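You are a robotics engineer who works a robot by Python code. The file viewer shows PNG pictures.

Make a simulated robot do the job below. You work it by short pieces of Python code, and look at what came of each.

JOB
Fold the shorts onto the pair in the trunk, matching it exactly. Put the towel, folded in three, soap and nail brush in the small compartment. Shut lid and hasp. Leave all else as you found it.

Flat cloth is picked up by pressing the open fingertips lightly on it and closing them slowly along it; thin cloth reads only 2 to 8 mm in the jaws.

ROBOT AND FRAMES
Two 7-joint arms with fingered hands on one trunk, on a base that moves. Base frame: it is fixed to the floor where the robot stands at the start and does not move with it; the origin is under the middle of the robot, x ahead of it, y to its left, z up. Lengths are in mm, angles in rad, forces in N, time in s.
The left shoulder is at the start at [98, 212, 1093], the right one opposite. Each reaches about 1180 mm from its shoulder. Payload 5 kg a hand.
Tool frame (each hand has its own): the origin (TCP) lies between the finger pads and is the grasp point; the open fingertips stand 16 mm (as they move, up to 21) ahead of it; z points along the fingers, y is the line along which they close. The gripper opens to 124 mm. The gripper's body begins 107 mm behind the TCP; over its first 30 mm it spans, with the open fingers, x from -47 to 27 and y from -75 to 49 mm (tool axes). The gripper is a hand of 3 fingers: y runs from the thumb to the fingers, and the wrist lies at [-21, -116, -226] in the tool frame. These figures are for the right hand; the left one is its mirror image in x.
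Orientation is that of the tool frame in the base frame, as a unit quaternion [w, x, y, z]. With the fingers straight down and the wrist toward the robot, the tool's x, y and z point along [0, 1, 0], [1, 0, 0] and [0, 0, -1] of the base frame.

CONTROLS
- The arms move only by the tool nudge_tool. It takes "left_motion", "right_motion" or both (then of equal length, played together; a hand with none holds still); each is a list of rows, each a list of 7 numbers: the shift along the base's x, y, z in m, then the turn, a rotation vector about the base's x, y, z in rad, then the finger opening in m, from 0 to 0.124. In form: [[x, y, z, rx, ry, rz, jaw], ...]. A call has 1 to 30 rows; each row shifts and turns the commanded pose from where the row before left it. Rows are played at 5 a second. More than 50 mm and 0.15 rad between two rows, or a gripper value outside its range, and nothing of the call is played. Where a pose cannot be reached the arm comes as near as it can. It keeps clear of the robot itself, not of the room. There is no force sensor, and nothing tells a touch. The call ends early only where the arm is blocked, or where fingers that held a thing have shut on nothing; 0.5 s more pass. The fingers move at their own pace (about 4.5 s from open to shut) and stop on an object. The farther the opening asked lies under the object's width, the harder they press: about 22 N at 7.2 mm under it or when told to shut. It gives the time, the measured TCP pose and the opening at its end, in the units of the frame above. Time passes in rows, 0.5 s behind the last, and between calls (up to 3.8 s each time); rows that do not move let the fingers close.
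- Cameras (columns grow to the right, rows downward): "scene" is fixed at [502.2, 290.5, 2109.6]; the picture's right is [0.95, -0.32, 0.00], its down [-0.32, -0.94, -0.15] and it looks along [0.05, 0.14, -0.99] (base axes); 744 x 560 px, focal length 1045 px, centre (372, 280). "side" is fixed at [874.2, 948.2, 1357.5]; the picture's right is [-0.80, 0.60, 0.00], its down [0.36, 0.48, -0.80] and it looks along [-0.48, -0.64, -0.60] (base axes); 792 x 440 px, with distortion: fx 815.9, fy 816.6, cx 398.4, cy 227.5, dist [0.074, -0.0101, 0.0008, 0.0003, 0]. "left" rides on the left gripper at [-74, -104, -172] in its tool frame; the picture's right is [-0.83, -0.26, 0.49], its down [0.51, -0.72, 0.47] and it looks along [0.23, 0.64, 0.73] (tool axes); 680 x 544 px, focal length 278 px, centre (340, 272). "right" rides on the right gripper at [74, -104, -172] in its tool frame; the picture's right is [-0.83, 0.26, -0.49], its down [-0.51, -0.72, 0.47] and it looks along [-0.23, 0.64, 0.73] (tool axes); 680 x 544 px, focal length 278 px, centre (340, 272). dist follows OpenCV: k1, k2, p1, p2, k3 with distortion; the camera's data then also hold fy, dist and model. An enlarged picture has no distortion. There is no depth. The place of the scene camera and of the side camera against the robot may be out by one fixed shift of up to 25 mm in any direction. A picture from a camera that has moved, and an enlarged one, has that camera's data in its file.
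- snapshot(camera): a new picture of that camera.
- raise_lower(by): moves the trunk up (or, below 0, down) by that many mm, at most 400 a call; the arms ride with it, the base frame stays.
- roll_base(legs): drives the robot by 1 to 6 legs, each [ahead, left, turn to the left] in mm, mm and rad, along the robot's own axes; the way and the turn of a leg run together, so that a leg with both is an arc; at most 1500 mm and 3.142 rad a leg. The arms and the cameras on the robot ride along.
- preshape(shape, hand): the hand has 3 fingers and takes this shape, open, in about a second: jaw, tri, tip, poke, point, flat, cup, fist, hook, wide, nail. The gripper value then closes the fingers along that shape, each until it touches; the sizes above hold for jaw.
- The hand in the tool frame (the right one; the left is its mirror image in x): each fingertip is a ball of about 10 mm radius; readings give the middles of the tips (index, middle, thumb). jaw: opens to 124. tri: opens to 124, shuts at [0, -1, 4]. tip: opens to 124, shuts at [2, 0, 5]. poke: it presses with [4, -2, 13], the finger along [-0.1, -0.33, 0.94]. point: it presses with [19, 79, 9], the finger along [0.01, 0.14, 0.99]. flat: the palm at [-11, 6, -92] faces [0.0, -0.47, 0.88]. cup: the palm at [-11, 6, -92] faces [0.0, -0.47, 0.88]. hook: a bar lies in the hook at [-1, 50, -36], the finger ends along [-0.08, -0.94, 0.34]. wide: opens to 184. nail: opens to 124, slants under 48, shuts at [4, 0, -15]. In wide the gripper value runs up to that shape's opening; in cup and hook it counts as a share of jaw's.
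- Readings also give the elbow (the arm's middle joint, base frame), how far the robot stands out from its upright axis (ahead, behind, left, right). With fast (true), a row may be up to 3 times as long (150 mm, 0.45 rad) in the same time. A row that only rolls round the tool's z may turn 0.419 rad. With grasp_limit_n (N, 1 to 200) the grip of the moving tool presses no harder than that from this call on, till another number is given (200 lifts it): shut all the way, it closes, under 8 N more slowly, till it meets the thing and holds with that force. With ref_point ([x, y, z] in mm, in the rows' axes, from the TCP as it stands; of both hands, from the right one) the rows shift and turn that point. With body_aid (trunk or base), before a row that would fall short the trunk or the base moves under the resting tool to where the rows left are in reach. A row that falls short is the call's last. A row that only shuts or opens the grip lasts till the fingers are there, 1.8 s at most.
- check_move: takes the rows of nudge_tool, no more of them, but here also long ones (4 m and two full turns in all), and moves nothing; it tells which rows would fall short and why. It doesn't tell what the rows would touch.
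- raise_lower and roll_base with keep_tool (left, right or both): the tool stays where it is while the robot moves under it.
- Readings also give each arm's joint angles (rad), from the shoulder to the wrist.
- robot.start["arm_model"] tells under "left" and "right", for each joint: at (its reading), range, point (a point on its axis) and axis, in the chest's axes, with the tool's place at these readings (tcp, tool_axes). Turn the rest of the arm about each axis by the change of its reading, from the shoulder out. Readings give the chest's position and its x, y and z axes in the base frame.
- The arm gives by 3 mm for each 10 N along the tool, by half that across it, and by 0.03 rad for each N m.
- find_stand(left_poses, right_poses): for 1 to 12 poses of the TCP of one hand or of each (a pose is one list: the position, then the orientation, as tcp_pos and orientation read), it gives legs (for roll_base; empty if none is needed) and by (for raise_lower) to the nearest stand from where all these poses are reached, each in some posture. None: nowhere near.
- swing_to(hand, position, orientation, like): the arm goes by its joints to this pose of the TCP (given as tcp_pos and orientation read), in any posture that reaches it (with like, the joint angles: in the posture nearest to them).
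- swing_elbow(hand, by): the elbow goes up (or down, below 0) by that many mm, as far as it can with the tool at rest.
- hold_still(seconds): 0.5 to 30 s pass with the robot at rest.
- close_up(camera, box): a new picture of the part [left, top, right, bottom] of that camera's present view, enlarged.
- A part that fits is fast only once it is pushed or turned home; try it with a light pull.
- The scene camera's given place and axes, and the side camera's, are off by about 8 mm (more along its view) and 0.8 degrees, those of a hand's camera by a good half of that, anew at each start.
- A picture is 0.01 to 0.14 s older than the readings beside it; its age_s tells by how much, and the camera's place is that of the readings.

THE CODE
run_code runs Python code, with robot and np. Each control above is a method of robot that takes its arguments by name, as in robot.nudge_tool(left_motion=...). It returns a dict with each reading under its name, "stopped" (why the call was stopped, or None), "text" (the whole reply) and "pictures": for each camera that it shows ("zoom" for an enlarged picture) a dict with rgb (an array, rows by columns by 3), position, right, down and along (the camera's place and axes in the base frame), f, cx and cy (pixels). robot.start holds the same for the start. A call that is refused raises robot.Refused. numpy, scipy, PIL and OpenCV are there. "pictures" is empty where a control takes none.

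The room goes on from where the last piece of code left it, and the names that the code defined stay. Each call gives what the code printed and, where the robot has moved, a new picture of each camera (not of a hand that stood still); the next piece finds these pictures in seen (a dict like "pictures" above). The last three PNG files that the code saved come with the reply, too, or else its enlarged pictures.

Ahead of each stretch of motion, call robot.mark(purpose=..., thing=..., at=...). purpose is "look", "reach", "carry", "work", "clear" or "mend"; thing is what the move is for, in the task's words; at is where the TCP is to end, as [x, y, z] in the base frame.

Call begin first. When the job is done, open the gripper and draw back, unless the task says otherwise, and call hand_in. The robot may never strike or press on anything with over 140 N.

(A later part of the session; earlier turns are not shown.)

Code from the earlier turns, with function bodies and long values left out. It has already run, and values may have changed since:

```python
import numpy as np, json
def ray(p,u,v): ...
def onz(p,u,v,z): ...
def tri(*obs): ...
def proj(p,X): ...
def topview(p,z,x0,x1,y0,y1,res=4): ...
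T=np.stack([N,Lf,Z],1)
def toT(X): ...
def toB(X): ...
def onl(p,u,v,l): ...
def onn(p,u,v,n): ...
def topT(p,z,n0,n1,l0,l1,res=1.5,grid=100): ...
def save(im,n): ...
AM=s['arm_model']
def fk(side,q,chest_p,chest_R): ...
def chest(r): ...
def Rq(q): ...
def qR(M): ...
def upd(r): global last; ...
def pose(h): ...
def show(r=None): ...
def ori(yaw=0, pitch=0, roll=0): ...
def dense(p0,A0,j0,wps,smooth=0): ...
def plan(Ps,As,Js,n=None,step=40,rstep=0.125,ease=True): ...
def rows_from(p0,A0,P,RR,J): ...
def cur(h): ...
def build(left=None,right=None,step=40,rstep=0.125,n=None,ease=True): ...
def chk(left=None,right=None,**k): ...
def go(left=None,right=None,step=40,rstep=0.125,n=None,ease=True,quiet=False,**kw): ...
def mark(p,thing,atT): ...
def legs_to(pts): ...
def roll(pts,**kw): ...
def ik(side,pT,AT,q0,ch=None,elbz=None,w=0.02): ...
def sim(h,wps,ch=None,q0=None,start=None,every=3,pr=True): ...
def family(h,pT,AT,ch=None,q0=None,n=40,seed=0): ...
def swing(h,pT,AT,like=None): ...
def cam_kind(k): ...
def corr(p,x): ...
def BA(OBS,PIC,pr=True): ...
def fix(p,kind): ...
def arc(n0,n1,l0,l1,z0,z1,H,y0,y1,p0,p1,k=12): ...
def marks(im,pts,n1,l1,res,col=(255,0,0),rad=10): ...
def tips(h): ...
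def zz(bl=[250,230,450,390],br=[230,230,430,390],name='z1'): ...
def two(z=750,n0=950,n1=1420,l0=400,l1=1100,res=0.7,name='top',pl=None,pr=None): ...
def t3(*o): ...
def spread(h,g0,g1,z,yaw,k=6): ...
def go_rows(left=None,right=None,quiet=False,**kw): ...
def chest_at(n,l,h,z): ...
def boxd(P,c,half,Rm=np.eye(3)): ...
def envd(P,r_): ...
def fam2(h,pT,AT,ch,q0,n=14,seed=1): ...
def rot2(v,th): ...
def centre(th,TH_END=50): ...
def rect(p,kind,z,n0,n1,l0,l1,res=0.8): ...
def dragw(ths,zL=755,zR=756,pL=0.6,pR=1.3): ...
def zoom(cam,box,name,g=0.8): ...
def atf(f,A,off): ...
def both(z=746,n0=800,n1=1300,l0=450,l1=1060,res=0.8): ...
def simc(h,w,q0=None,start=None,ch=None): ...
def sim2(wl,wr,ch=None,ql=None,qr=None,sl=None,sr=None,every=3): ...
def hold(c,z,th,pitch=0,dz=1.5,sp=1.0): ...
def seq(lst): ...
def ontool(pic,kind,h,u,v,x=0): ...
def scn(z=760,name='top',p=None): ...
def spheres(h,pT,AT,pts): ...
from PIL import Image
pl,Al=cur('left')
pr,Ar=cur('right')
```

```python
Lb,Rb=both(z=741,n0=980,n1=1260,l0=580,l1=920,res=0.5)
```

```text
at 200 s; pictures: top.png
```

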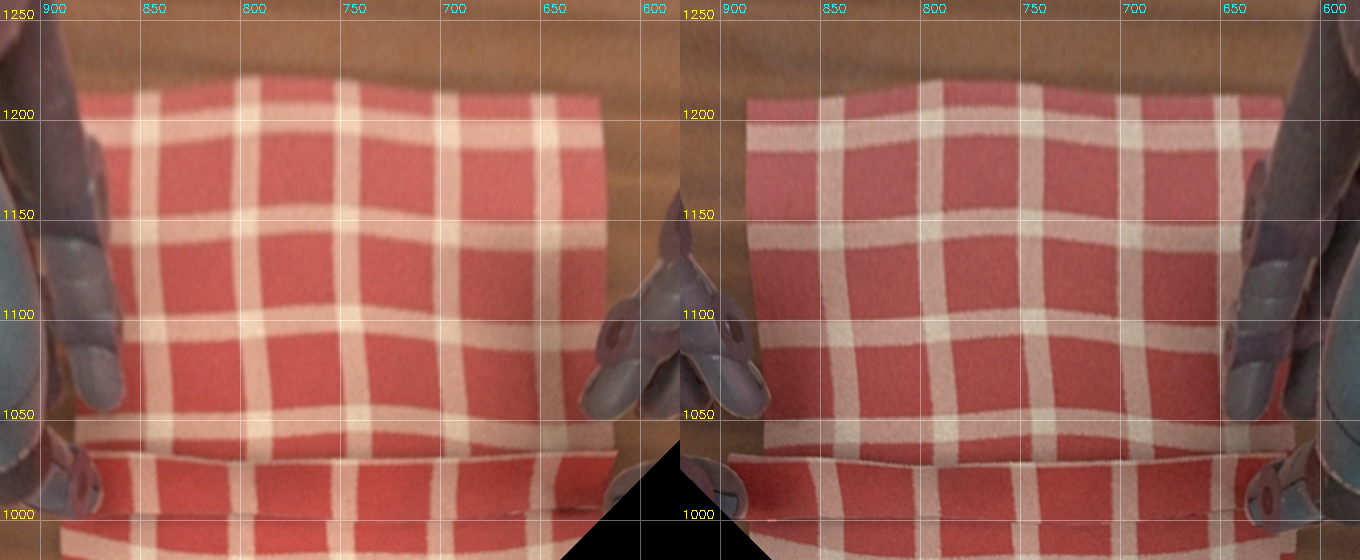

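```python
def pair(c,yaw,z,pitch,half=110,dy=2):
    v=np.array([-np.sin(np.radians(yaw)),np.cos(np.radians(yaw))])*half
    return ([*(np.array(c)+v),z],ori(yaw-dy,pitch)),([*(np.array(c)-v),z+1.3],ori(yaw+dy,pitch))
def pairs(lst,**k):
    H=[pair(*a,**k) for a in lst];return [h[0] for h in H],[h[1] for h in H]
def rel(c,b0,b1):
    d=np.array(c,float)-b0[:2];a=np.radians(b1[2]-b0[2]);return np.array(b1[:2])+np.array([[np.cos(a),-np.sin(a)],[np.sin(a),np.cos(a)]])@d
b0=np.array([368,658,0.]);
for b1 in [np.array([430,470,-45.]),np.array([430,520,-55.])]:
    print('=====',b1)
    cend=[985,150];yend=-85
    c0=rel(cend,b1,b0);y0=yend-b1[2]
    print(c0,y0)
    wl,wr=pairs([([1065,747],0,752,0),([1060,747],0,830,8),([1020,760],y0*0.3,1000,25),(c0,y0,1165,45)])
    ql,qr=sim2(wl,wr,every=4)
    ch=chest_at(b1[0],b1[1],np.radians(b1[2]),1371)
    sl,sr=pair(cend,yend,1165,45)
    wl,wr=pairs([([1012,70],-90,1100,40),([1012,63],-90,1034,35),([1012,-88],-90,885,22),([1012,0],-90,855,8),([1012,42],-90,760,-5)])
    sim2(wl,wr,ch=ch,ql=ql,qr=qr,sl=(np.array(sl[0]),sl[1]),sr=(np.array(sr[0]),sr[1]),every=2)
```

```text
===== [430. 470. -45.]
[986.7 824.2] -40.0
0 err 0.0 0.0 arms 34 L {} [ 522. 1107.  973.] [0.42, 0.55, -0.51, 1.79, 0.27, -1.16, 0.58] R {} [552. 363. 927.] [0.48, 0.22, -0.61, 1.71, -0.01, -1.29, 0.62]
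4 err 0.0 0.0 arms 31 L {} [ 531. 1109.  978.] [0.45, 0.56, -0.49, 1.85, 0.21, -1.1, 0.58] R {} [559. 361. 930.] [0.49, 0.22, -0.61, 1.81, -0.11, -1.27, 0.65]
8 err 0.0 0.0 arms 35 L {} [ 510. 1178. 1021.] [0.42, 0.73, -0.4, 2.1, 0.34, -0.96, 0.52] R {} [540. 393. 918.] [0.45, 0.16, -0.67, 2.11, -0.48, -1.48, 0.75]
12 err 0.0 0.0 arms 31 L {'leftw': -43} [ 506. 1285. 1157.] [0.54, 1.08, -0.45, 2.05, 1.02, -0.42, 0.15] R {} [576. 514. 934.] [0.54, -0.08, -0.92, 2.09, -1.12, -1.81, 0.8]
14 err 0.0 0.0 arms 38 L {'leftw': -45} [ 506. 1287. 1160.] [0.54, 1.08, -0.36, 1.99, 1.63, -0.4, -0.46] R {} [596. 559. 953.] [0.6, -0.17, -0.99, 2.02, -1.34, -1.91, 0.78]
0 err 0.0 0.0 arms 37 L {} [ 972.  796. 1145.] [0.58, 1.03, -0.4, 1.93, 1.64, -0.45, -0.5] R {} [519. 234. 952.] [0.59, -0.16, -0.97, 1.99, -1.31, -1.91, 0.81]
2 err 0.0 0.0 arms 33 L {} [ 982.  718. 1112.] [0.72, 0.87, -0.5, 1.74, 1.65, -0.58, -0.63] R {} [514. 226. 951.] [0.58, -0.15, -0.86, 1.88, -1.23, -1.87, 0.92]
4 err 0.0 0.0 arms 37 L {'lid': 39} [ 978.  691. 1097.] [0.74, 0.81, -0.57, 1.64, 1.61, -0.61, -0.68] R {} [488. 238. 936.] [0.52, -0.13, -0.81, 1.82, -1.14, -1.82, 1.03]
6 err 0.0 0.0 arms 37 L {'lid': 31} [ 977.  629. 1084.] [0.82, 0.69, -0.67, 1.49, 1.5, -0.64, -0.66] R {} [470. 223. 931.] [0.5, -0.09, -0.71, 1.76, -1.02, -1.73, 1.09]
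8 err 0.0 0.0 arms 36 L {'lid': 23} [ 970.  559. 1078.] [0.9, 0.56, -0.75, 1.3, 1.44, -0.66, -0.68] R {} [460. 206. 931.] [0.51, -0.05, -0.61, 1.67, -0.89, -1.63, 1.13]
10 err 0.0 0.0 arms 35 L {'lid': 18, 'rightw': 35} [ 965.  514. 1082.] [0.96, 0.48, -0.81, 1.16, 1.37, -0.7, -0.66] R {'rightw': 39} [459. 206. 930.] [0.51, -0.06, -0.54, 1.61, -0.79, -1.59, 1.14]
12 err 0.0 0.0 arms 33 L {'lid': 21, 'trunk': 34} [ 981.  553. 1094.] [0.96, 0.57, -0.88, 1.25, 1.26, -0.83, -0.5] R {'trunk': 33} [466. 248. 925.] [0.45, -0.13, -0.51, 1.64, -0.7, -1.67, 1.11]
14 err 0.0 0.0 arms 31 L {'lid': 11, 'trunk': -36} [ 974.  539. 1087.] [0.96, 0.54, -0.95, 1.15, 1.2, -0.89, -0.49] R {'trunk': -35} [463. 270. 922.] [0.41, -0.16, -0.46, 1.55, -0.59, -1.62, 1.13]
15 err 0.0 0.0 arms 30 L {'lid': 9, 'trunk': -56, 'table': 44} [ 971.  533. 1085.] [0.96, 0.53, -0.97, 1.11, 1.19, -0.9, -0.49] R {'trunk': -54} [463. 274. 921.] [0.4, -0.17, -0.45, 1.53, -0.56, -1.6, 1.14]
===== [430. 520. -55.]
[989.4 900.4] -30.0
0 err 0.0 0.0 arms 35 L {} [ 522. 1108.  973.] [0.42, 0.55, -0.51, 1.79, 0.27, -1.16, 0.58] R {} [552. 363. 927.] [0.47, 0.22, -0.61, 1.72, -0.01, -1.29, 0.62]
4 err 0.0 0.0 arms 32 L {} [ 532. 1106.  976.] [0.45, 0.55, -0.49, 1.84, 0.21, -1.1, 0.59] R {} [560. 360. 931.] [0.49, 0.23, -0.61, 1.8, -0.1, -1.26, 0.64]
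8 err 0.0 0.0 arms 34 L {} [ 507. 1166. 1009.] [0.4, 0.69, -0.4, 2.1, 0.27, -1.01, 0.56] R {} [542. 381. 921.] [0.45, 0.18, -0.65, 2.11, -0.41, -1.44, 0.73]
12 err 0.0 0.0 arms 29 L {'leftw': -37} [ 469. 1279. 1129.] [0.35, 1.04, -0.27, 2.11, 0.69, -0.54, 0.42] R {} [574. 501. 931.] [0.53, -0.06, -0.89, 2.09, -0.94, -1.68, 0.79]
15 err 0.0 0.0 arms 38 L {'leftw': -92} [ 452. 1334. 1259.] [0.42, 1.34, -0.39, 2.02, 1.56, -0.13, -0.24] R {} [600. 578. 960.] [0.62, -0.21, -1.02, 1.96, -1.22, -1.81, 0.81]
0 err 0.0 0.0 arms 37 L {} [1028.  820. 1224.] [0.47, 1.26, -0.41, 1.97, 1.62, -0.22, -0.35] R {} [496. 280. 961.] [0.61, -0.21, -0.99, 1.93, -1.21, -1.8, 0.84]
2 err 0.0 0.0 arms 33 L {} [1028.  741. 1157.] [0.64, 1.05, -0.48, 1.77, 1.67, -0.42, -0.55] R {} [498. 274. 963.] [0.62, -0.21, -0.9, 1.79, -1.14, -1.76, 0.95]
4 err 0.0 0.0 arms 37 L {'lid': 39} [1023.  711. 1134.] [0.67, 0.97, -0.56, 1.67, 1.63, -0.47, -0.59] R {} [478. 286. 949.] [0.56, -0.19, -0.85, 1.73, -1.07, -1.71, 1.04]
6 err 0.0 0.0 arms 37 L {'lid': 31} [1017.  645. 1111.] [0.78, 0.84, -0.66, 1.51, 1.51, -0.53, -0.57] R {} [467. 271. 948.] [0.56, -0.16, -0.76, 1.64, -0.95, -1.62, 1.08]
8 err 0.0 0.0 arms 36 L {'lid': 23} [1004.  572. 1097.] [0.87, 0.7, -0.73, 1.31, 1.44, -0.57, -0.59] R {} [462. 252. 951.] [0.59, -0.13, -0.67, 1.53, -0.85, -1.52, 1.12]
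10 err 0.0 0.0 arms 35 L {'lid': 18, 'rightw': 35} [ 995.  526. 1097.] [0.94, 0.61, -0.8, 1.16, 1.39, -0.63, -0.58] R {'rightw': 39} [465. 250. 953.] [0.59, -0.14, -0.61, 1.45, -0.74, -1.48, 1.12]
12 err 0.0 0.0 arms 33 L {'lid': 21, 'trunk': 34} [1012.  563. 1110.] [0.93, 0.71, -0.86, 1.26, 1.27, -0.77, -0.41] R {'trunk': 33} [472. 289. 946.] [0.53, -0.2, -0.58, 1.49, -0.65, -1.57, 1.07]
14 err 0.0 0.0 arms 31 L {'lid': 11, 'trunk': -36} [1003.  547. 1102.] [0.93, 0.67, -0.93, 1.16, 1.22, -0.84, -0.41] R {'trunk': -35} [473. 307. 942.] [0.5, -0.23, -0.53, 1.4, -0.56, -1.53, 1.09]
15 err 0.0 0.0 arms 30 L {'lid': 9, 'trunk': -56, 'table': 44} [1000.  542. 1099.] [0.93, 0.65, -0.95, 1.13, 1.21, -0.85, -0.41] R {'trunk': -54} [474. 311. 942.] [0.49, -0.23, -0.51, 1.37, -0.53, -1.52, 1.09]
at 200 s; pictures: none, as the robot has not moved
```

```python
b1=np.array([430,480,-45.])
c0=[990,700];y0=-12
wl,wr=pairs([([1066,747],0,752,0),([1060,747],0,830,8),([1025,725],y0*0.4,1000,22),(c0,y0,1160,42)])
ql,qr=sim2(wl,wr,every=4)
# base sweep
for t in np.linspace(0,1,6):
    b=b0+(b1-b0)*t;ch=chest_at(b[0],b[1],np.radians(b[2]),1371)
    out=[]
    for h,q in(('left',ql),('right',qr)):
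        p,A,pts=fk(h,q,*ch);S=spheres(h,toT(p),T.T@A,toT(pts))
        out.append((toT(p).round(),{k:round(v) for k,v in envd(*S).items() if v<70}))
    print(b,out)
ch=chest_at(b1[0],b1[1],np.radians(b1[2]),1371)
c1=rel(c0,b0,b1);sl,sr=pair(c1,y0+b1[2],1160,42)
wl,wr=pairs([([985,75],-82,1150,42),([1010,70],-90,1090,38),([1010,63],-90,1034,35),([1010,-88],-90,885,22),([1010,0],-90,855,8),([1010,42],-90,760,-5)])
sim2(wl,wr,ch=ch,ql=ql,qr=qr,sl=(np.array(sl[0]),sl[1]),sr=(np.array(sr[0]),sr[1]),every=2)
print(np.round(AM['left']['range'],2))
```

```text
0 err 0.0 0.0 arms 34 L {} [ 523. 1107.  973.] [0.42, 0.55, -0.51, 1.79, 0.27, -1.15, 0.58] R {} [552. 363. 927.] [0.48, 0.22, -0.61, 1.71, -0.01, -1.29, 0.62]
4 err 0.0 0.0 arms 33 L {} [ 532. 1106.  976.] [0.45, 0.55, -0.49, 1.86, 0.2, -1.11, 0.59] R {} [561. 356. 932.] [0.5, 0.23, -0.6, 1.8, -0.08, -1.26, 0.63]
8 err 0.0 0.0 arms 35 L {} [ 528. 1134.  993.] [0.45, 0.61, -0.43, 2.14, 0.19, -1.16, 0.6] R {} [552. 344. 931.] [0.48, 0.26, -0.58, 2.13, -0.24, -1.42, 0.66]
12 err 0.0 0.0 arms 37 L {} [ 529. 1152. 1006.] [0.45, 0.65, -0.35, 2.34, 0.17, -1.04, 0.6] R {} [560. 349. 934.] [0.5, 0.25, -0.64, 2.38, -0.54, -1.51, 0.67]
13 err 0.0 0.0 arms 38 L {} [ 531. 1153. 1008.] [0.46, 0.66, -0.34, 2.36, 0.17, -1.02, 0.6] R {} [564. 351. 935.] [0.51, 0.25, -0.65, 2.4, -0.57, -1.51, 0.67]
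[368. 658.   0.] [(array([1013.,  810., 1168.]), {}), (array([ 969.,  595., 1169.]), {})]
[380.4 622.4  -9. ] [(array([1042.,  672., 1168.]), {}), (array([ 964.,  466., 1169.]), {})]
[392.8 586.8 -18. ] [(array([1054.,  532., 1168.]), {}), (array([ 945.,  341., 1169.]), {})]
[405.2 551.2 -27. ] [(array([1049.,  394., 1168.]), {}), (array([ 912.,  222., 1169.]), {})]
[417.6 515.6 -36. ] [(array([1029.,  259., 1168.]), {}), (array([ 867.,  111., 1169.]), {})]
[430. 480. -45.] [(array([ 994.,  131., 1168.]), {}), (array([ 810.,   10., 1169.]), {})]
0 err 0.0 0.0 arms 35 L {} [ 909.  727. 1026.] [0.48, 0.71, -0.35, 2.3, 0.28, -0.92, 0.57] R {} [374. 134. 933.] [0.51, 0.2, -0.68, 2.36, -0.67, -1.56, 0.68]
2 err 0.0 0.0 arms 34 L {} [ 972.  756. 1111.] [0.65, 0.91, -0.49, 2.06, 0.77, -0.56, 0.3] R {} [455. 180. 939.] [0.57, 0.02, -0.8, 2.17, -0.99, -1.72, 0.75]
4 err 0.0 0.0 arms 36 L {} [ 990.  725. 1125.] [0.77, 0.89, -0.58, 1.79, 1.48, -0.52, -0.43] R {} [502. 220. 948.] [0.59, -0.11, -0.83, 1.95, -1.17, -1.84, 0.87]
6 err 0.0 0.0 arms 37 L {'lid': 41} [ 981.  694. 1099.] [0.77, 0.8, -0.6, 1.64, 1.6, -0.6, -0.66] R {} [489. 242. 938.] [0.53, -0.12, -0.81, 1.83, -1.14, -1.83, 1.01]
8 err 0.0 0.0 arms 36 L {'lid': 33} [ 979.  633. 1086.] [0.84, 0.68, -0.69, 1.48, 1.5, -0.63, -0.65] R {} [470. 228. 932.] [0.51, -0.08, -0.71, 1.77, -1.02, -1.74, 1.08]
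10 err 0.0 0.0 arms 36 L {'lid': 25} [ 971.  562. 1080.] [0.92, 0.55, -0.76, 1.29, 1.44, -0.65, -0.67] R {} [459. 211. 931.] [0.51, -0.04, -0.61, 1.68, -0.89, -1.64, 1.12]
12 err 0.0 0.0 arms 35 L {'lid': 20, 'rightw': 34} [ 964.  514. 1085.] [0.98, 0.46, -0.83, 1.13, 1.38, -0.69, -0.67] R {'rightw': 35} [457. 207. 932.] [0.52, -0.04, -0.54, 1.61, -0.78, -1.58, 1.14]
14 err 0.0 0.0 arms 33 L {'lid': 23, 'trunk': 34} [ 981.  554. 1096.] [0.97, 0.56, -0.9, 1.23, 1.26, -0.82, -0.49] R {'trunk': 35} [465. 250. 926.] [0.46, -0.12, -0.51, 1.64, -0.69, -1.66, 1.1]
16 err 0.0 0.0 arms 31 L {'lid': 13, 'trunk': -36} [ 974.  539. 1090.] [0.98, 0.53, -0.97, 1.13, 1.2, -0.88, -0.49] R {'trunk': -34} [462. 273. 922.] [0.42, -0.15, -0.45, 1.55, -0.58, -1.61, 1.13]
17 err 0.0 0.0 arms 30 L {'lid': 10, 'trunk': -56, 'table': 44} [ 971.  534. 1088.] [0.98, 0.51, -0.99, 1.09, 1.19, -0.9, -0.49] R {'trunk': -54} [462. 278. 921.] [0.41, -0.16, -0.44, 1.52, -0.55, -1.6, 1.13]
[[-1.1  3. ]
 [-0.4  2.6]
 [-2.6  2.6]
 [ 0.   2.5]
 [-2.9  2.9]
 [-2.   2. ]
 [-3.   3. ]]
at 200 s; pictures: none, as the robot has not moved
```

```python
mark('reach','towel',[1066,747,751])
wl,wr=pairs([([1055,747],0,780,1),([1066,747],0,762,1)])
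go(left=[(*wl[0],27),(*wl[1],29)],right=[(*wr[0],27),(*wr[1],29)],step=25,quiet=True)
wl,wr=pairs([([1066,747],0,755,1),([1066,747],0,750,1)])
go_rows(left=[(*w,29) for w in wl],right=[(*w,29) for w in wr])
zl=zoom('left',[280,230,460,390],'zl')
zr=zoom('right',[220,230,400,390],'zr')
print(tips('left'),tips('right'))
```

```text
t 202.7 stopped None base [368. 658.] -0.006 chest [ 362.3  659.6 1371.7] stands [770.0, 260.0, 520.0, 380.0]
  left [1063.9  857.5  754. ] gap 28.6 y [1.0, -0.04, 0.02] z [0.02, 0.0, -1.0] elb [ 550.3 1080.5  969. ] q [0.48, 0.49, -0.54, 1.63, 0.26, -1.07, 0.54]
  right [1065.9  638.3  756.6] gap 29.9 y [1.0, 0.04, 0.02] z [0.02, -0.0, -1.0] elb [583.  364.9 940.9] q [0.55, 0.22, -0.65, 1.56, 0.02, -1.18, 0.64]
[array([1087.2,  847.4,  750. ]), array([1089.7,  872.2,  749.7]), array([1038.7,  859.6,  751.1])] [array([1089.7,  648.7,  751.9]), array([1090.4,  622.9,  752. ]), array([1040.8,  637.8,  753.2])]
at 203 s; pictures: scene, right, left, side, zl.png, zr.png
```

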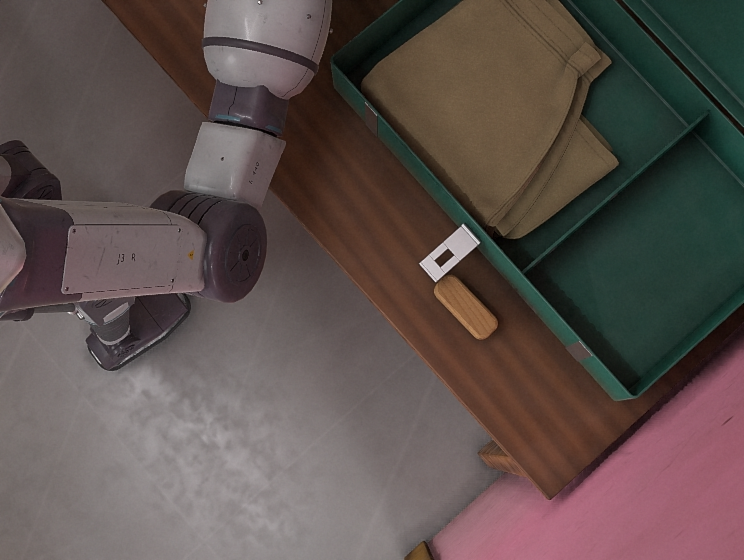

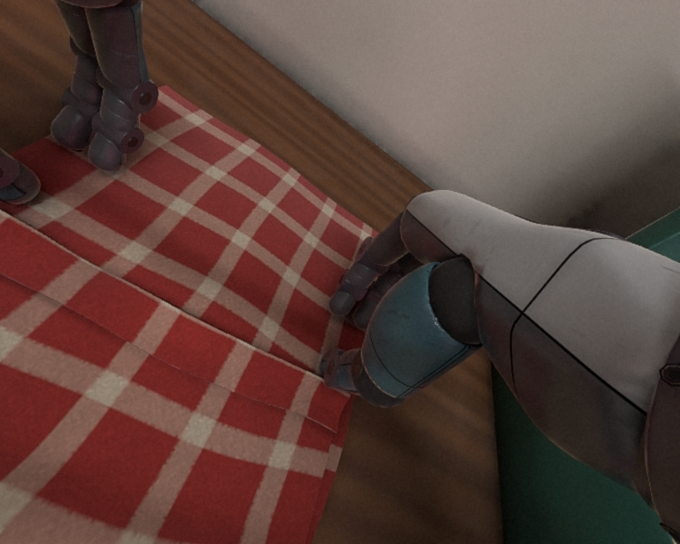

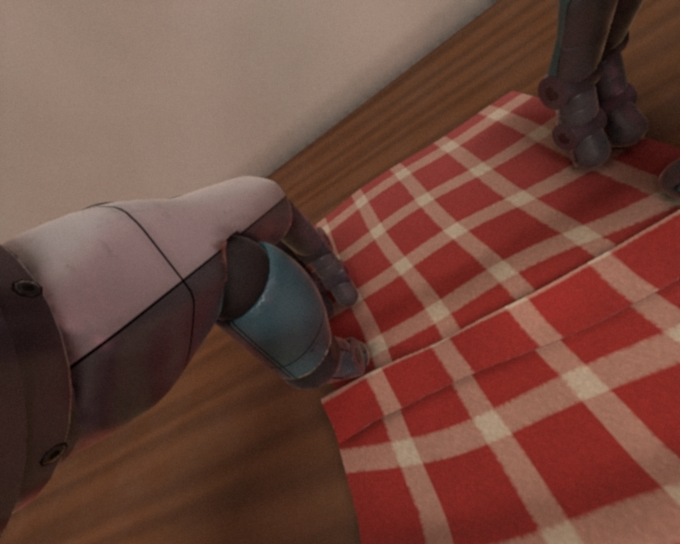

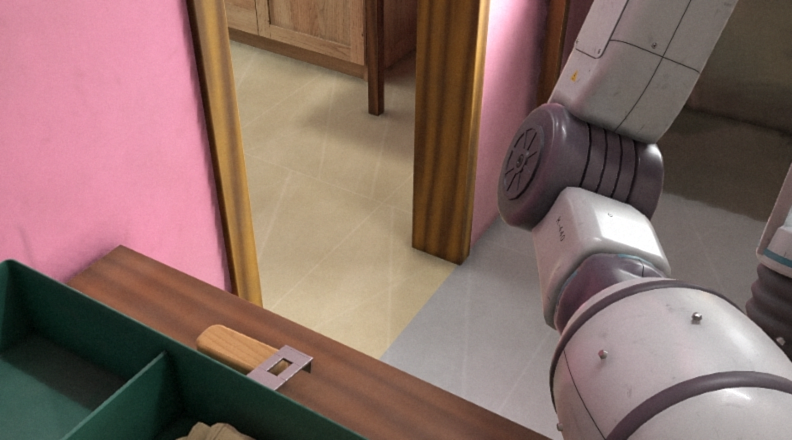

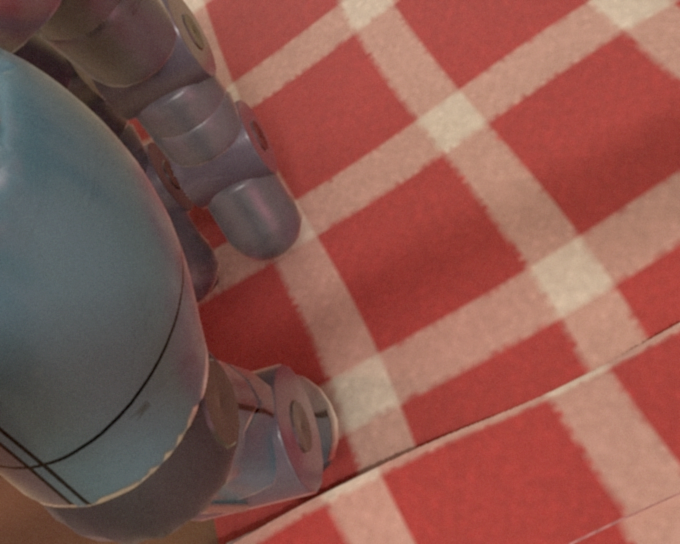

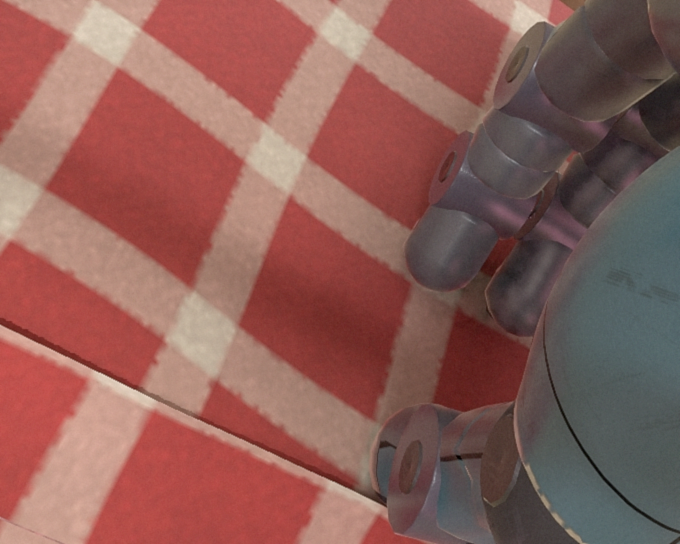

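```python
mark('work','towel',[1063,747,800])
gs=[25,21,17,13,9,5,0,0]
pl,Al=cur('left');pr,Ar=cur('right')
go_rows(left=[(pl,Al,g) for g in gs],right=[(pr,Ar,g) for g in gs])
wl,wr=pairs([([1064,747],0,762,1),([1060,747],0,780,3),([1052,747],0,805,6)])
go_rows(left=wl,right=wr)
```

```text
t 205.3 stopped None base [368. 658.] -0.006 chest [ 364.   659.7 1371.4] stands [760.0, 260.0, 520.0, 380.0]
  left [1064.7  857.   751.5] gap 8.2 y [1.0, -0.04, 0.03] z [0.03, -0.0, -1.0] elb [ 548.1 1080.6  967.9] q [0.48, 0.49, -0.54, 1.63, 0.25, -1.06, 0.55]
  right [1067.2  638.1  755. ] gap 7.7 y [1.0, 0.04, 0.03] z [0.03, -0.0, -1.0] elb [581.5 364.4 939. ] q [0.55, 0.22, -0.65, 1.56, 0.01, -1.18, 0.64]
t 207.1 stopped None base [368. 658.] -0.006 chest [ 365.4  659.7 1371.7] stands [740.0, 260.0, 540.0, 390.0]
  left [1048.9  857.3  804.2] gap 4.8 y [0.99, -0.03, 0.11] z [0.11, -0.0, -0.99] elb [ 527.  1102.6  972. ] q [0.43, 0.54, -0.51, 1.79, 0.2, -1.09, 0.6]
  right [1052.3  637.8  805.4] gap 4.8 y [0.99, 0.04, 0.1] z [0.1, 0.0, -0.99] elb [565.4 351.8 935.1] q [0.51, 0.24, -0.64, 1.71, -0.04, -1.23, 0.65]
at 207 s; pictures: scene, right, left, side
```

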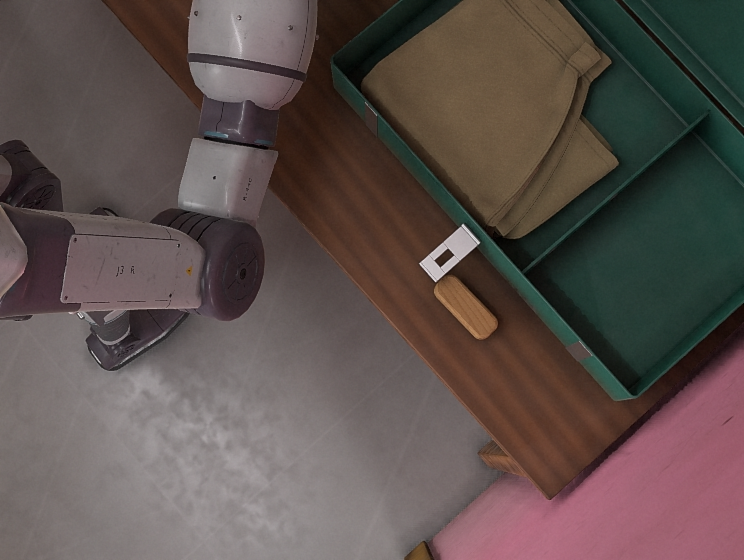

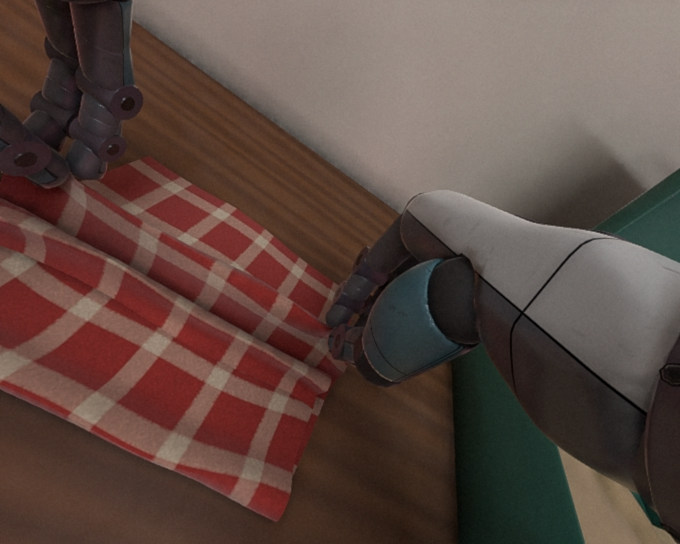

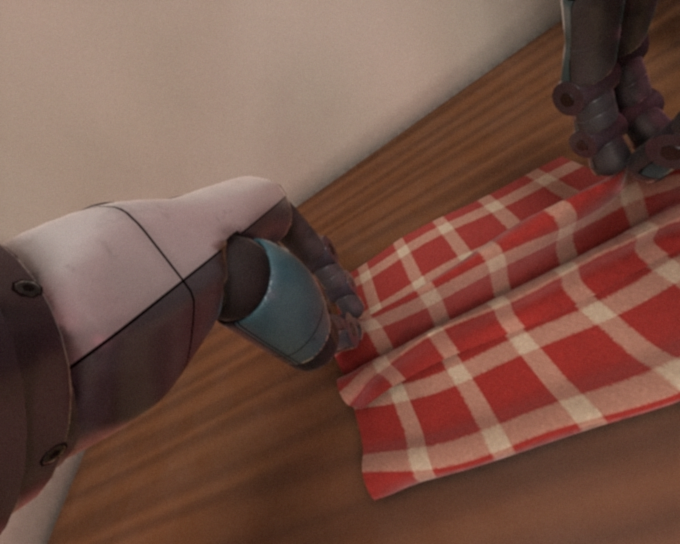

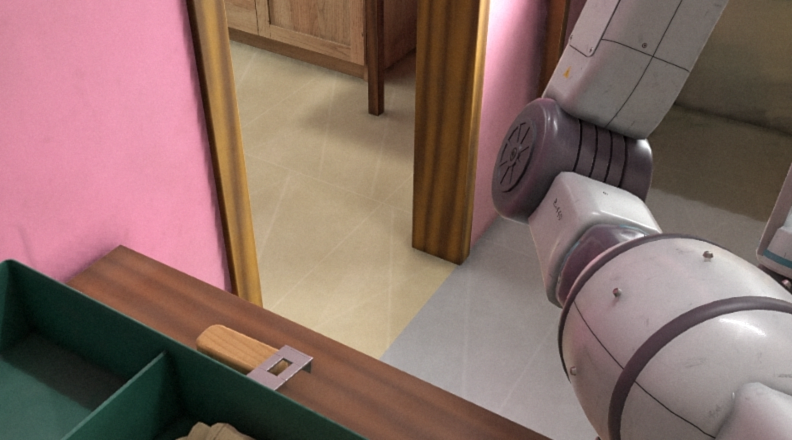

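```python
mark('carry','towel',[1020,700,1160])
c0=[1020,700];y0=-12
wl,wr=pairs([([1045,745],0,880,10),([1035,730],y0*0.4,1010,22),(c0,y0,1160,42)],half=111)
go(left=wl,right=wr,step=30)
```

```text
t 210.4 stopped None base [368. 658.] -0.006 chest [ 365.2  659.8 1371.6] stands [700.0, 260.0, 580.0, 410.0]
  left [1039.2  808.8 1158.9] gap 5.0 y [0.72, -0.18, 0.67] z [0.65, -0.16, -0.74] elb [ 546.7 1148.5 1010.1] q [0.5, 0.65, -0.36, 2.3, 0.18, -0.99, 0.59]
  right [ 997.1  592.3 1160.8] gap 4.8 y [0.73, -0.13, 0.67] z [0.66, -0.11, -0.74] elb [590.6 332.3 951. ] q [0.57, 0.29, -0.66, 2.34, -0.52, -1.5, 0.73]
at 210 s; pictures: scene, right, left, side
```

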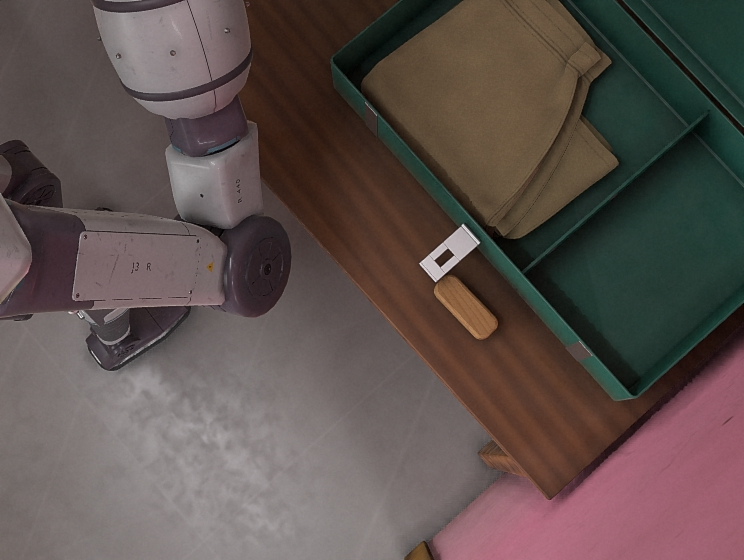

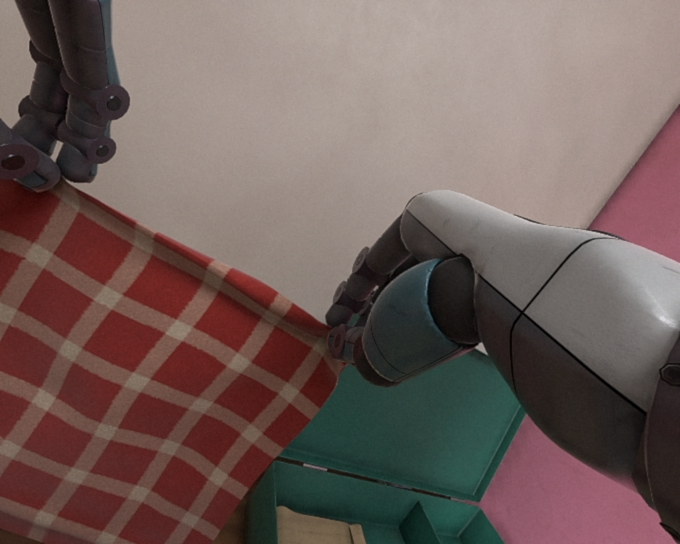

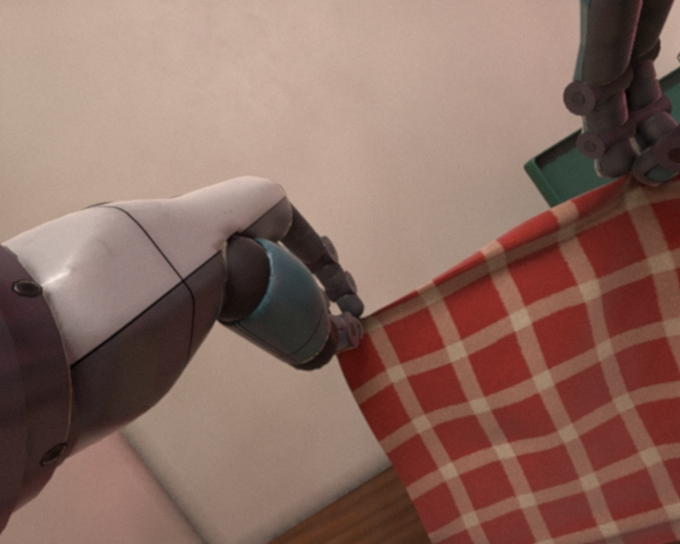

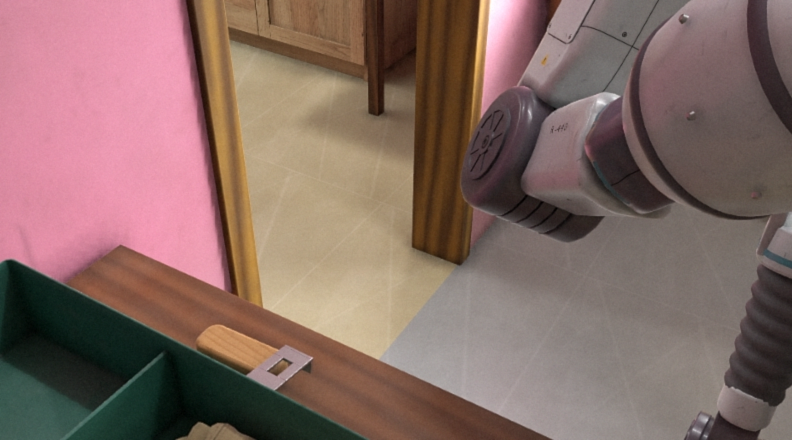

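```python
c1=rel(c0,b0,b1);print(c1)
mark('carry','towel',[c1[0],c1[1],1160])
roll([(430,480,np.radians(-45))])
```

```text
[920.7  48.7]
legs [[129.08, -144.32, -0.78]]
t 213.4 stopped None base [430. 483.] -0.796 chest [ 429.8  485.4 1371.5] stands [700.0, 260.0, 580.0, 410.0]
  left [1008.8  109.8 1159.7] gap 5.0 y [0.38, -0.64, 0.67] z [0.34, -0.58, -0.74] elb [ 904.5  699.  1010. ] q [0.5, 0.64, -0.36, 2.3, 0.18, -0.99, 0.59]
  right [ 825.4  -11.7 1161.5] gap 4.8 y [0.42, -0.61, 0.67] z [0.38, -0.55, -0.74] elb [355.3  95.7 951.1] q [0.57, 0.29, -0.66, 2.34, -0.52, -1.5, 0.72]
at 214 s; pictures: scene, right, left, side
```

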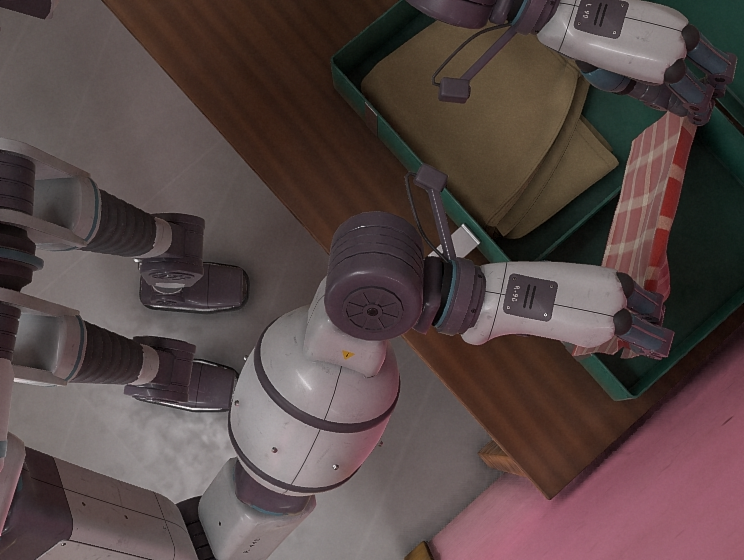

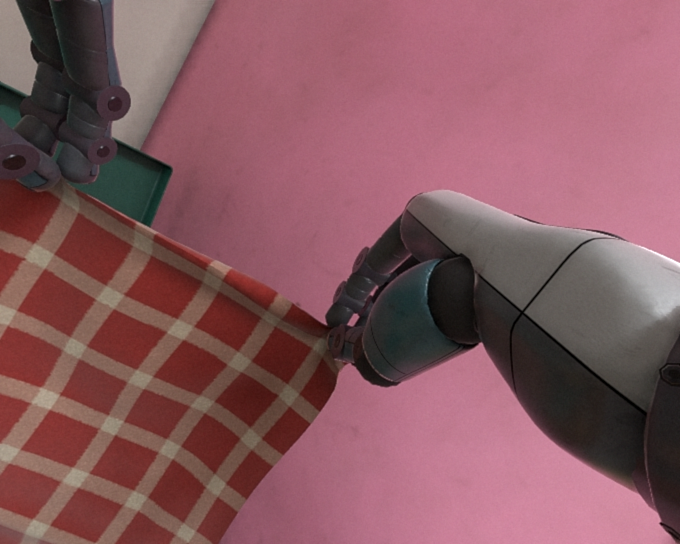

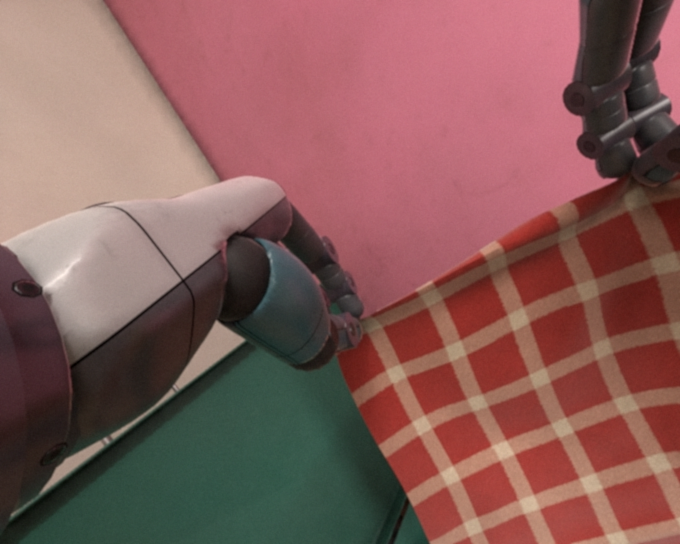

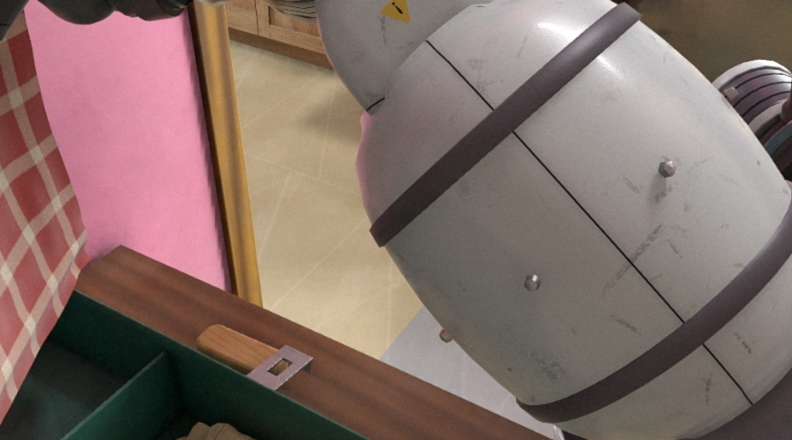

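```python
z1=zoom('side',[0,150,200,440],'z1')
z2=zoom('scene',[520,80,744,400],'z2')
print(z1['rgb'].shape,z2['rgb'].shape)
```

```text
(441, 792, 3) (560, 744, 3)
at 215 s; pictures: z1.png, z2.png
```

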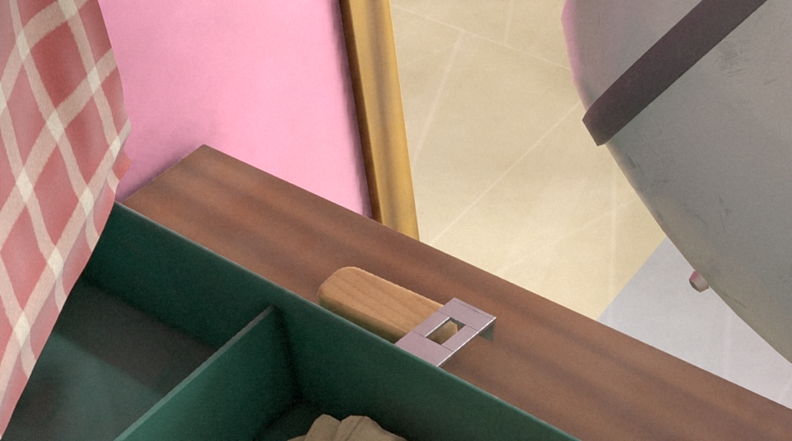

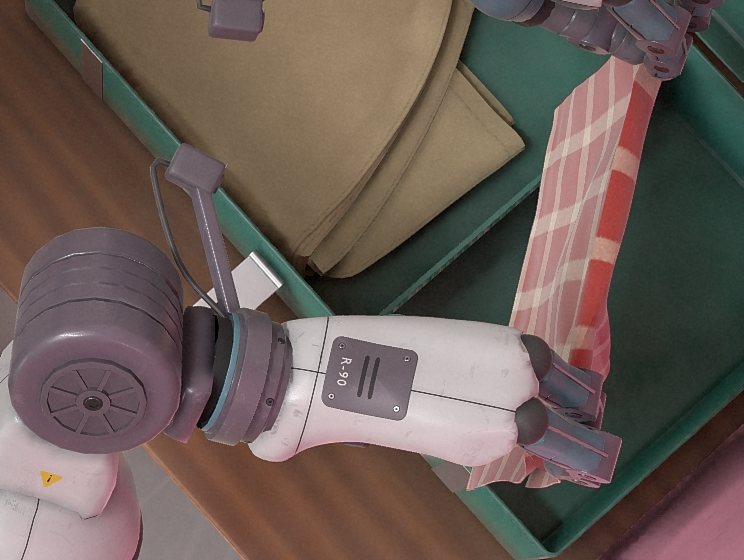

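```python
import cv2
def vplane(p,kind,a,b,off=0,u0=-60,u1=280,z0=720,z1=1200,res=0.9):
    a=np.array(a[:2],float);b=np.array(b[:2],float);e=(b-a)/np.linalg.norm(b-a);nrm=np.array([e[1],-e[0]])
    U,Z=np.meshgrid(np.arange(u0,u1,res),np.arange(z1,z0,-res))
    P=np.stack([a[0]+e[0]*U+nrm[0]*off,a[1]+e[1]*U+nrm[1]*off,Z],-1).reshape(-1,3)@T.T
    q=fix(p,kind);d=P-np.array(q['position']);x=d@np.array(q['right']);y=d@np.array(q['down']);z=d@np.array(q['along'])
    x=x/z;y=y/z
    if q.get('dist') is not None and np.any(q.get('dist')):
        k1,k2,p1,p2,k3=q['dist'];r2=x*x+y*y;f=1+k1*r2+k2*r2*r2
        x,y=x*f+2*p1*x*y+p2*(r2+2*x*x),y*f+p1*(r2+2*y*y)+2*p2*x*y
    mx=(q['cx']+q['f']*x).reshape(U.shape).astype(np.float32);my=(q['cy']+q.get('fy',q['f'])*y).reshape(U.shape).astype(np.float32)
    mx[z.reshape(U.shape)<0]=-1
    im=cv2.remap(p['rgb'],mx,my,cv2.INTER_LINEAR);im=np.clip(255*(im/255.)**0.8*1.15,0,255).astype(np.uint8)
    for zz in range(int(z0//50+1)*50,z1,50):
        r_=int((z1-zz)/res);im[r_,::3]=255;cv2.putText(im,str(zz),(0,r_-2),0,0.4,(255,255,0))
    for uu in range(int(u0//50+1)*50,u1,50):
        c_=int((uu-u0)/res);im[::3,c_]=255;cv2.putText(im,str(uu),(c_+2,12),0,0.4,(0,255,255))
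    return im
pl=pose('left')[0];pr=pose('right')[0]
save(np.hstack([vplane(seen[c],k,pl,pr) for c,k in(('side','D'),('left','L'),('right','R'))]),'v')
```

```text
at 215 s; pictures: v.png
```

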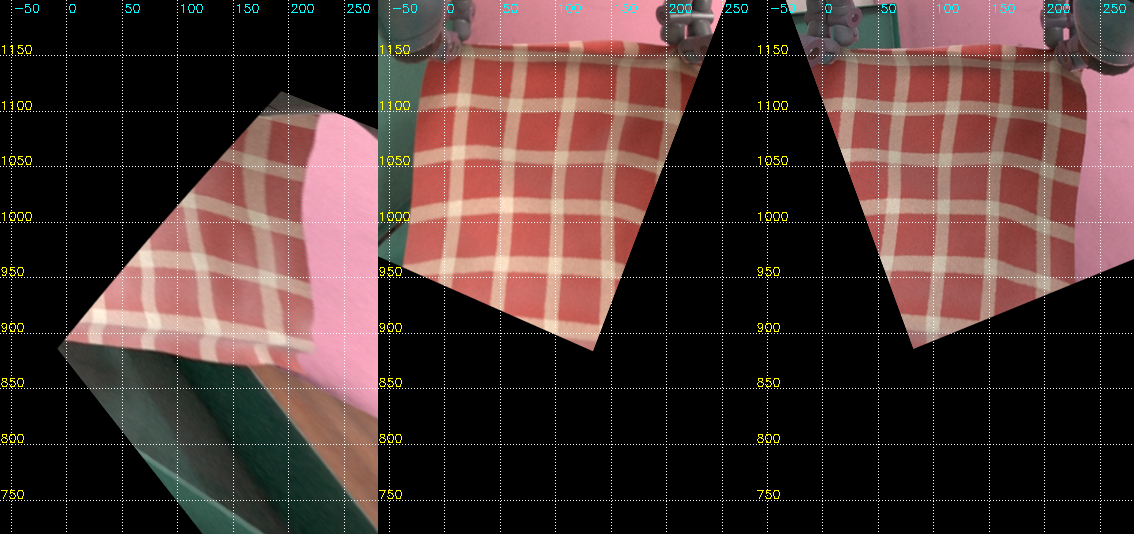

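```python
def pair(c,yaw,z,pitch,half=111,dy=2,rl=0):
    v=np.array([-np.sin(np.radians(yaw)),np.cos(np.radians(yaw))])*half
    return ([*(np.array(c)+v),z],ori(yaw-dy,pitch,rl)),([*(np.array(c)-v),z+1.3],ori(yaw+dy,pitch))
mark('carry','towel',[1006,62,1045])
wl,wr=pairs([([985,55],-82,1157,42),([1005,56],-90.7,1135,41),([1006,58],-90.7,1085,38),([1006,62],-90.7,1042,36)])
sim2(wl,wr,every=3)
go(left=wl,right=wr,step=22,rstep=0.08)
```

```text
0 err 0.0 0.0 arms 36 L {} [ 919.  708. 1025.] [0.52, 0.69, -0.36, 2.26, 0.27, -0.92, 0.56] R {} [375. 106. 949.] [0.59, 0.24, -0.69, 2.31, -0.6, -1.55, 0.73]
3 err 0.0 0.0 arms 38 L {} [ 998.  734. 1134.] [0.77, 0.92, -0.58, 1.94, 1.0, -0.49, 0.11] R {} [478. 163. 956.] [0.66, 0.01, -0.83, 2.1, -1.0, -1.8, 0.8]
6 err 0.0 0.0 arms 39 L {} [ 993.  691. 1109.] [0.8, 0.81, -0.56, 1.68, 1.61, -0.61, -0.62] R {} [508. 209. 955.] [0.64, -0.1, -0.86, 1.88, -1.14, -1.9, 0.95]
8 err 0.0 0.0 arms 39 L {'lid': 41} [ 984.  692. 1096.] [0.76, 0.8, -0.58, 1.64, 1.61, -0.6, -0.67] R {} [487. 223. 942.] [0.58, -0.09, -0.85, 1.84, -1.12, -1.88, 1.03]
t 218.0 stopped None base [430. 483.] -0.796 chest [ 430.1  486.2 1371.8] stands [820.0, 260.0, 660.0, 290.0]
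  left [1115.    61.  1042.1] gap 5.0 y [-0.04, -0.8, 0.59] z [-0.03, -0.59, -0.81] elb [1009.   706.7 1141. ] q [0.87, 0.89, -0.78, 1.64, 1.76, -0.47, -0.71]
  right [ 896.2   64.3 1044.2] gap 4.8 y [0.02, -0.8, 0.59] z [0.01, -0.59, -0.81] elb [490.2 179.4 956.1] q [0.66, -0.03, -0.94, 1.84, -1.02, -1.97, 1.09]
at 218 s; pictures: scene, right, left, side
```

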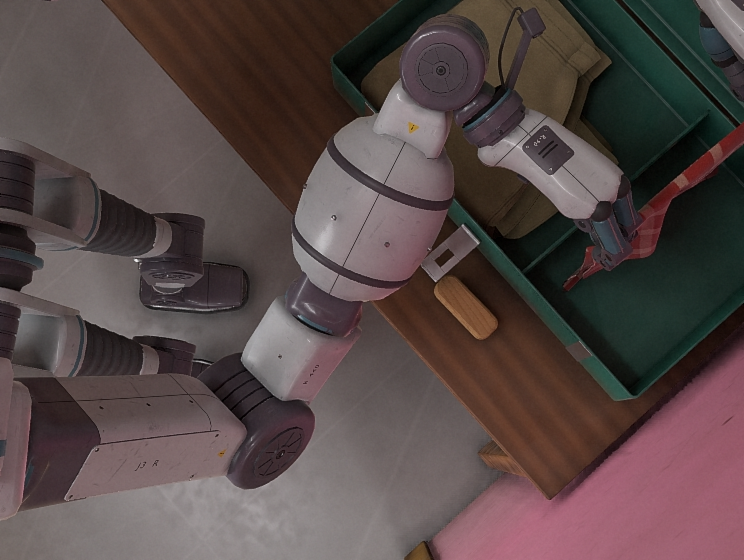

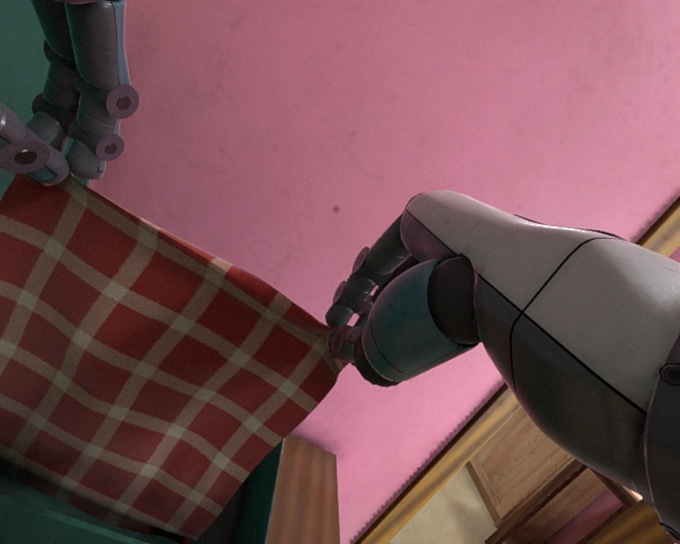

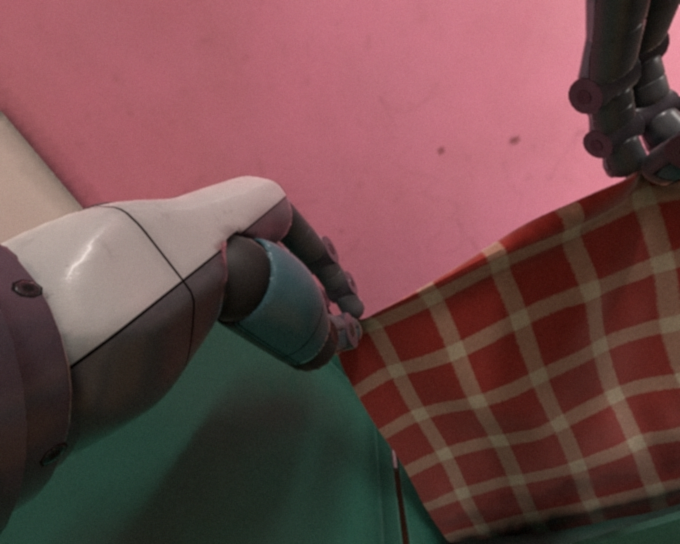

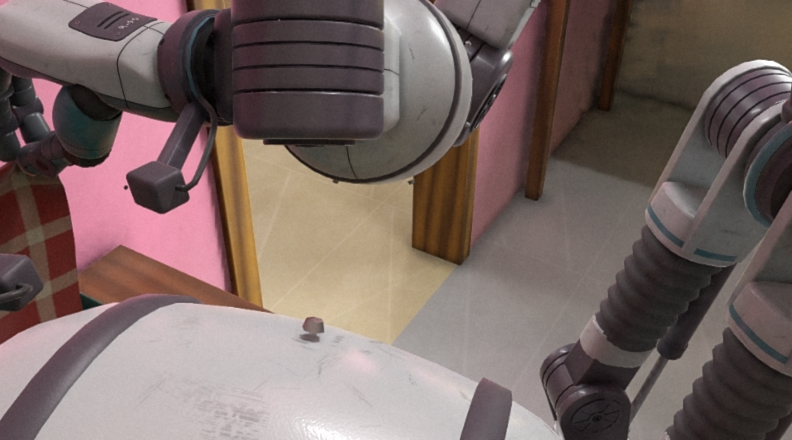

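```python
z1=zoom('scene',[520,130,744,330],'z1',g=0.65)
z2=zoom('right',[0,400,300,544],'z2',g=0.6)
def show_pts(z,kind,pts,name,g=0.65):
    im=np.clip(255*(z['rgb']/255.)**g*1.1,0,255).astype(np.uint8).copy()
    for P in pts:
        uv=proj(fix(z,kind),toB(np.array(P,float)));cv2.circle(im,(int(uv[0]),int(uv[1])),2,(0,255,255),-1)
    save(im,name)
S=seen['scene']
for uv in [(564,288),(568,279)]:
    for zz in (755,775): print(uv,zz,toT(onz(fix(S,'S'),*uv,zz)).round())
print(toT(fix(S,'S')['position']))
z3=zoom('left',[380,400,680,544],'z3',g=0.6)
```

```text
(564, 288) 755 [897.  51. 755.]
(564, 288) 775 [893.  51. 775.]
(568, 279) 755 [909.  56. 755.]
(568, 279) 775 [905.  56. 775.]
[ 580.4   71.3 2108. ]
at 219 s; pictures: z1.png, z2.png, z3.png
```

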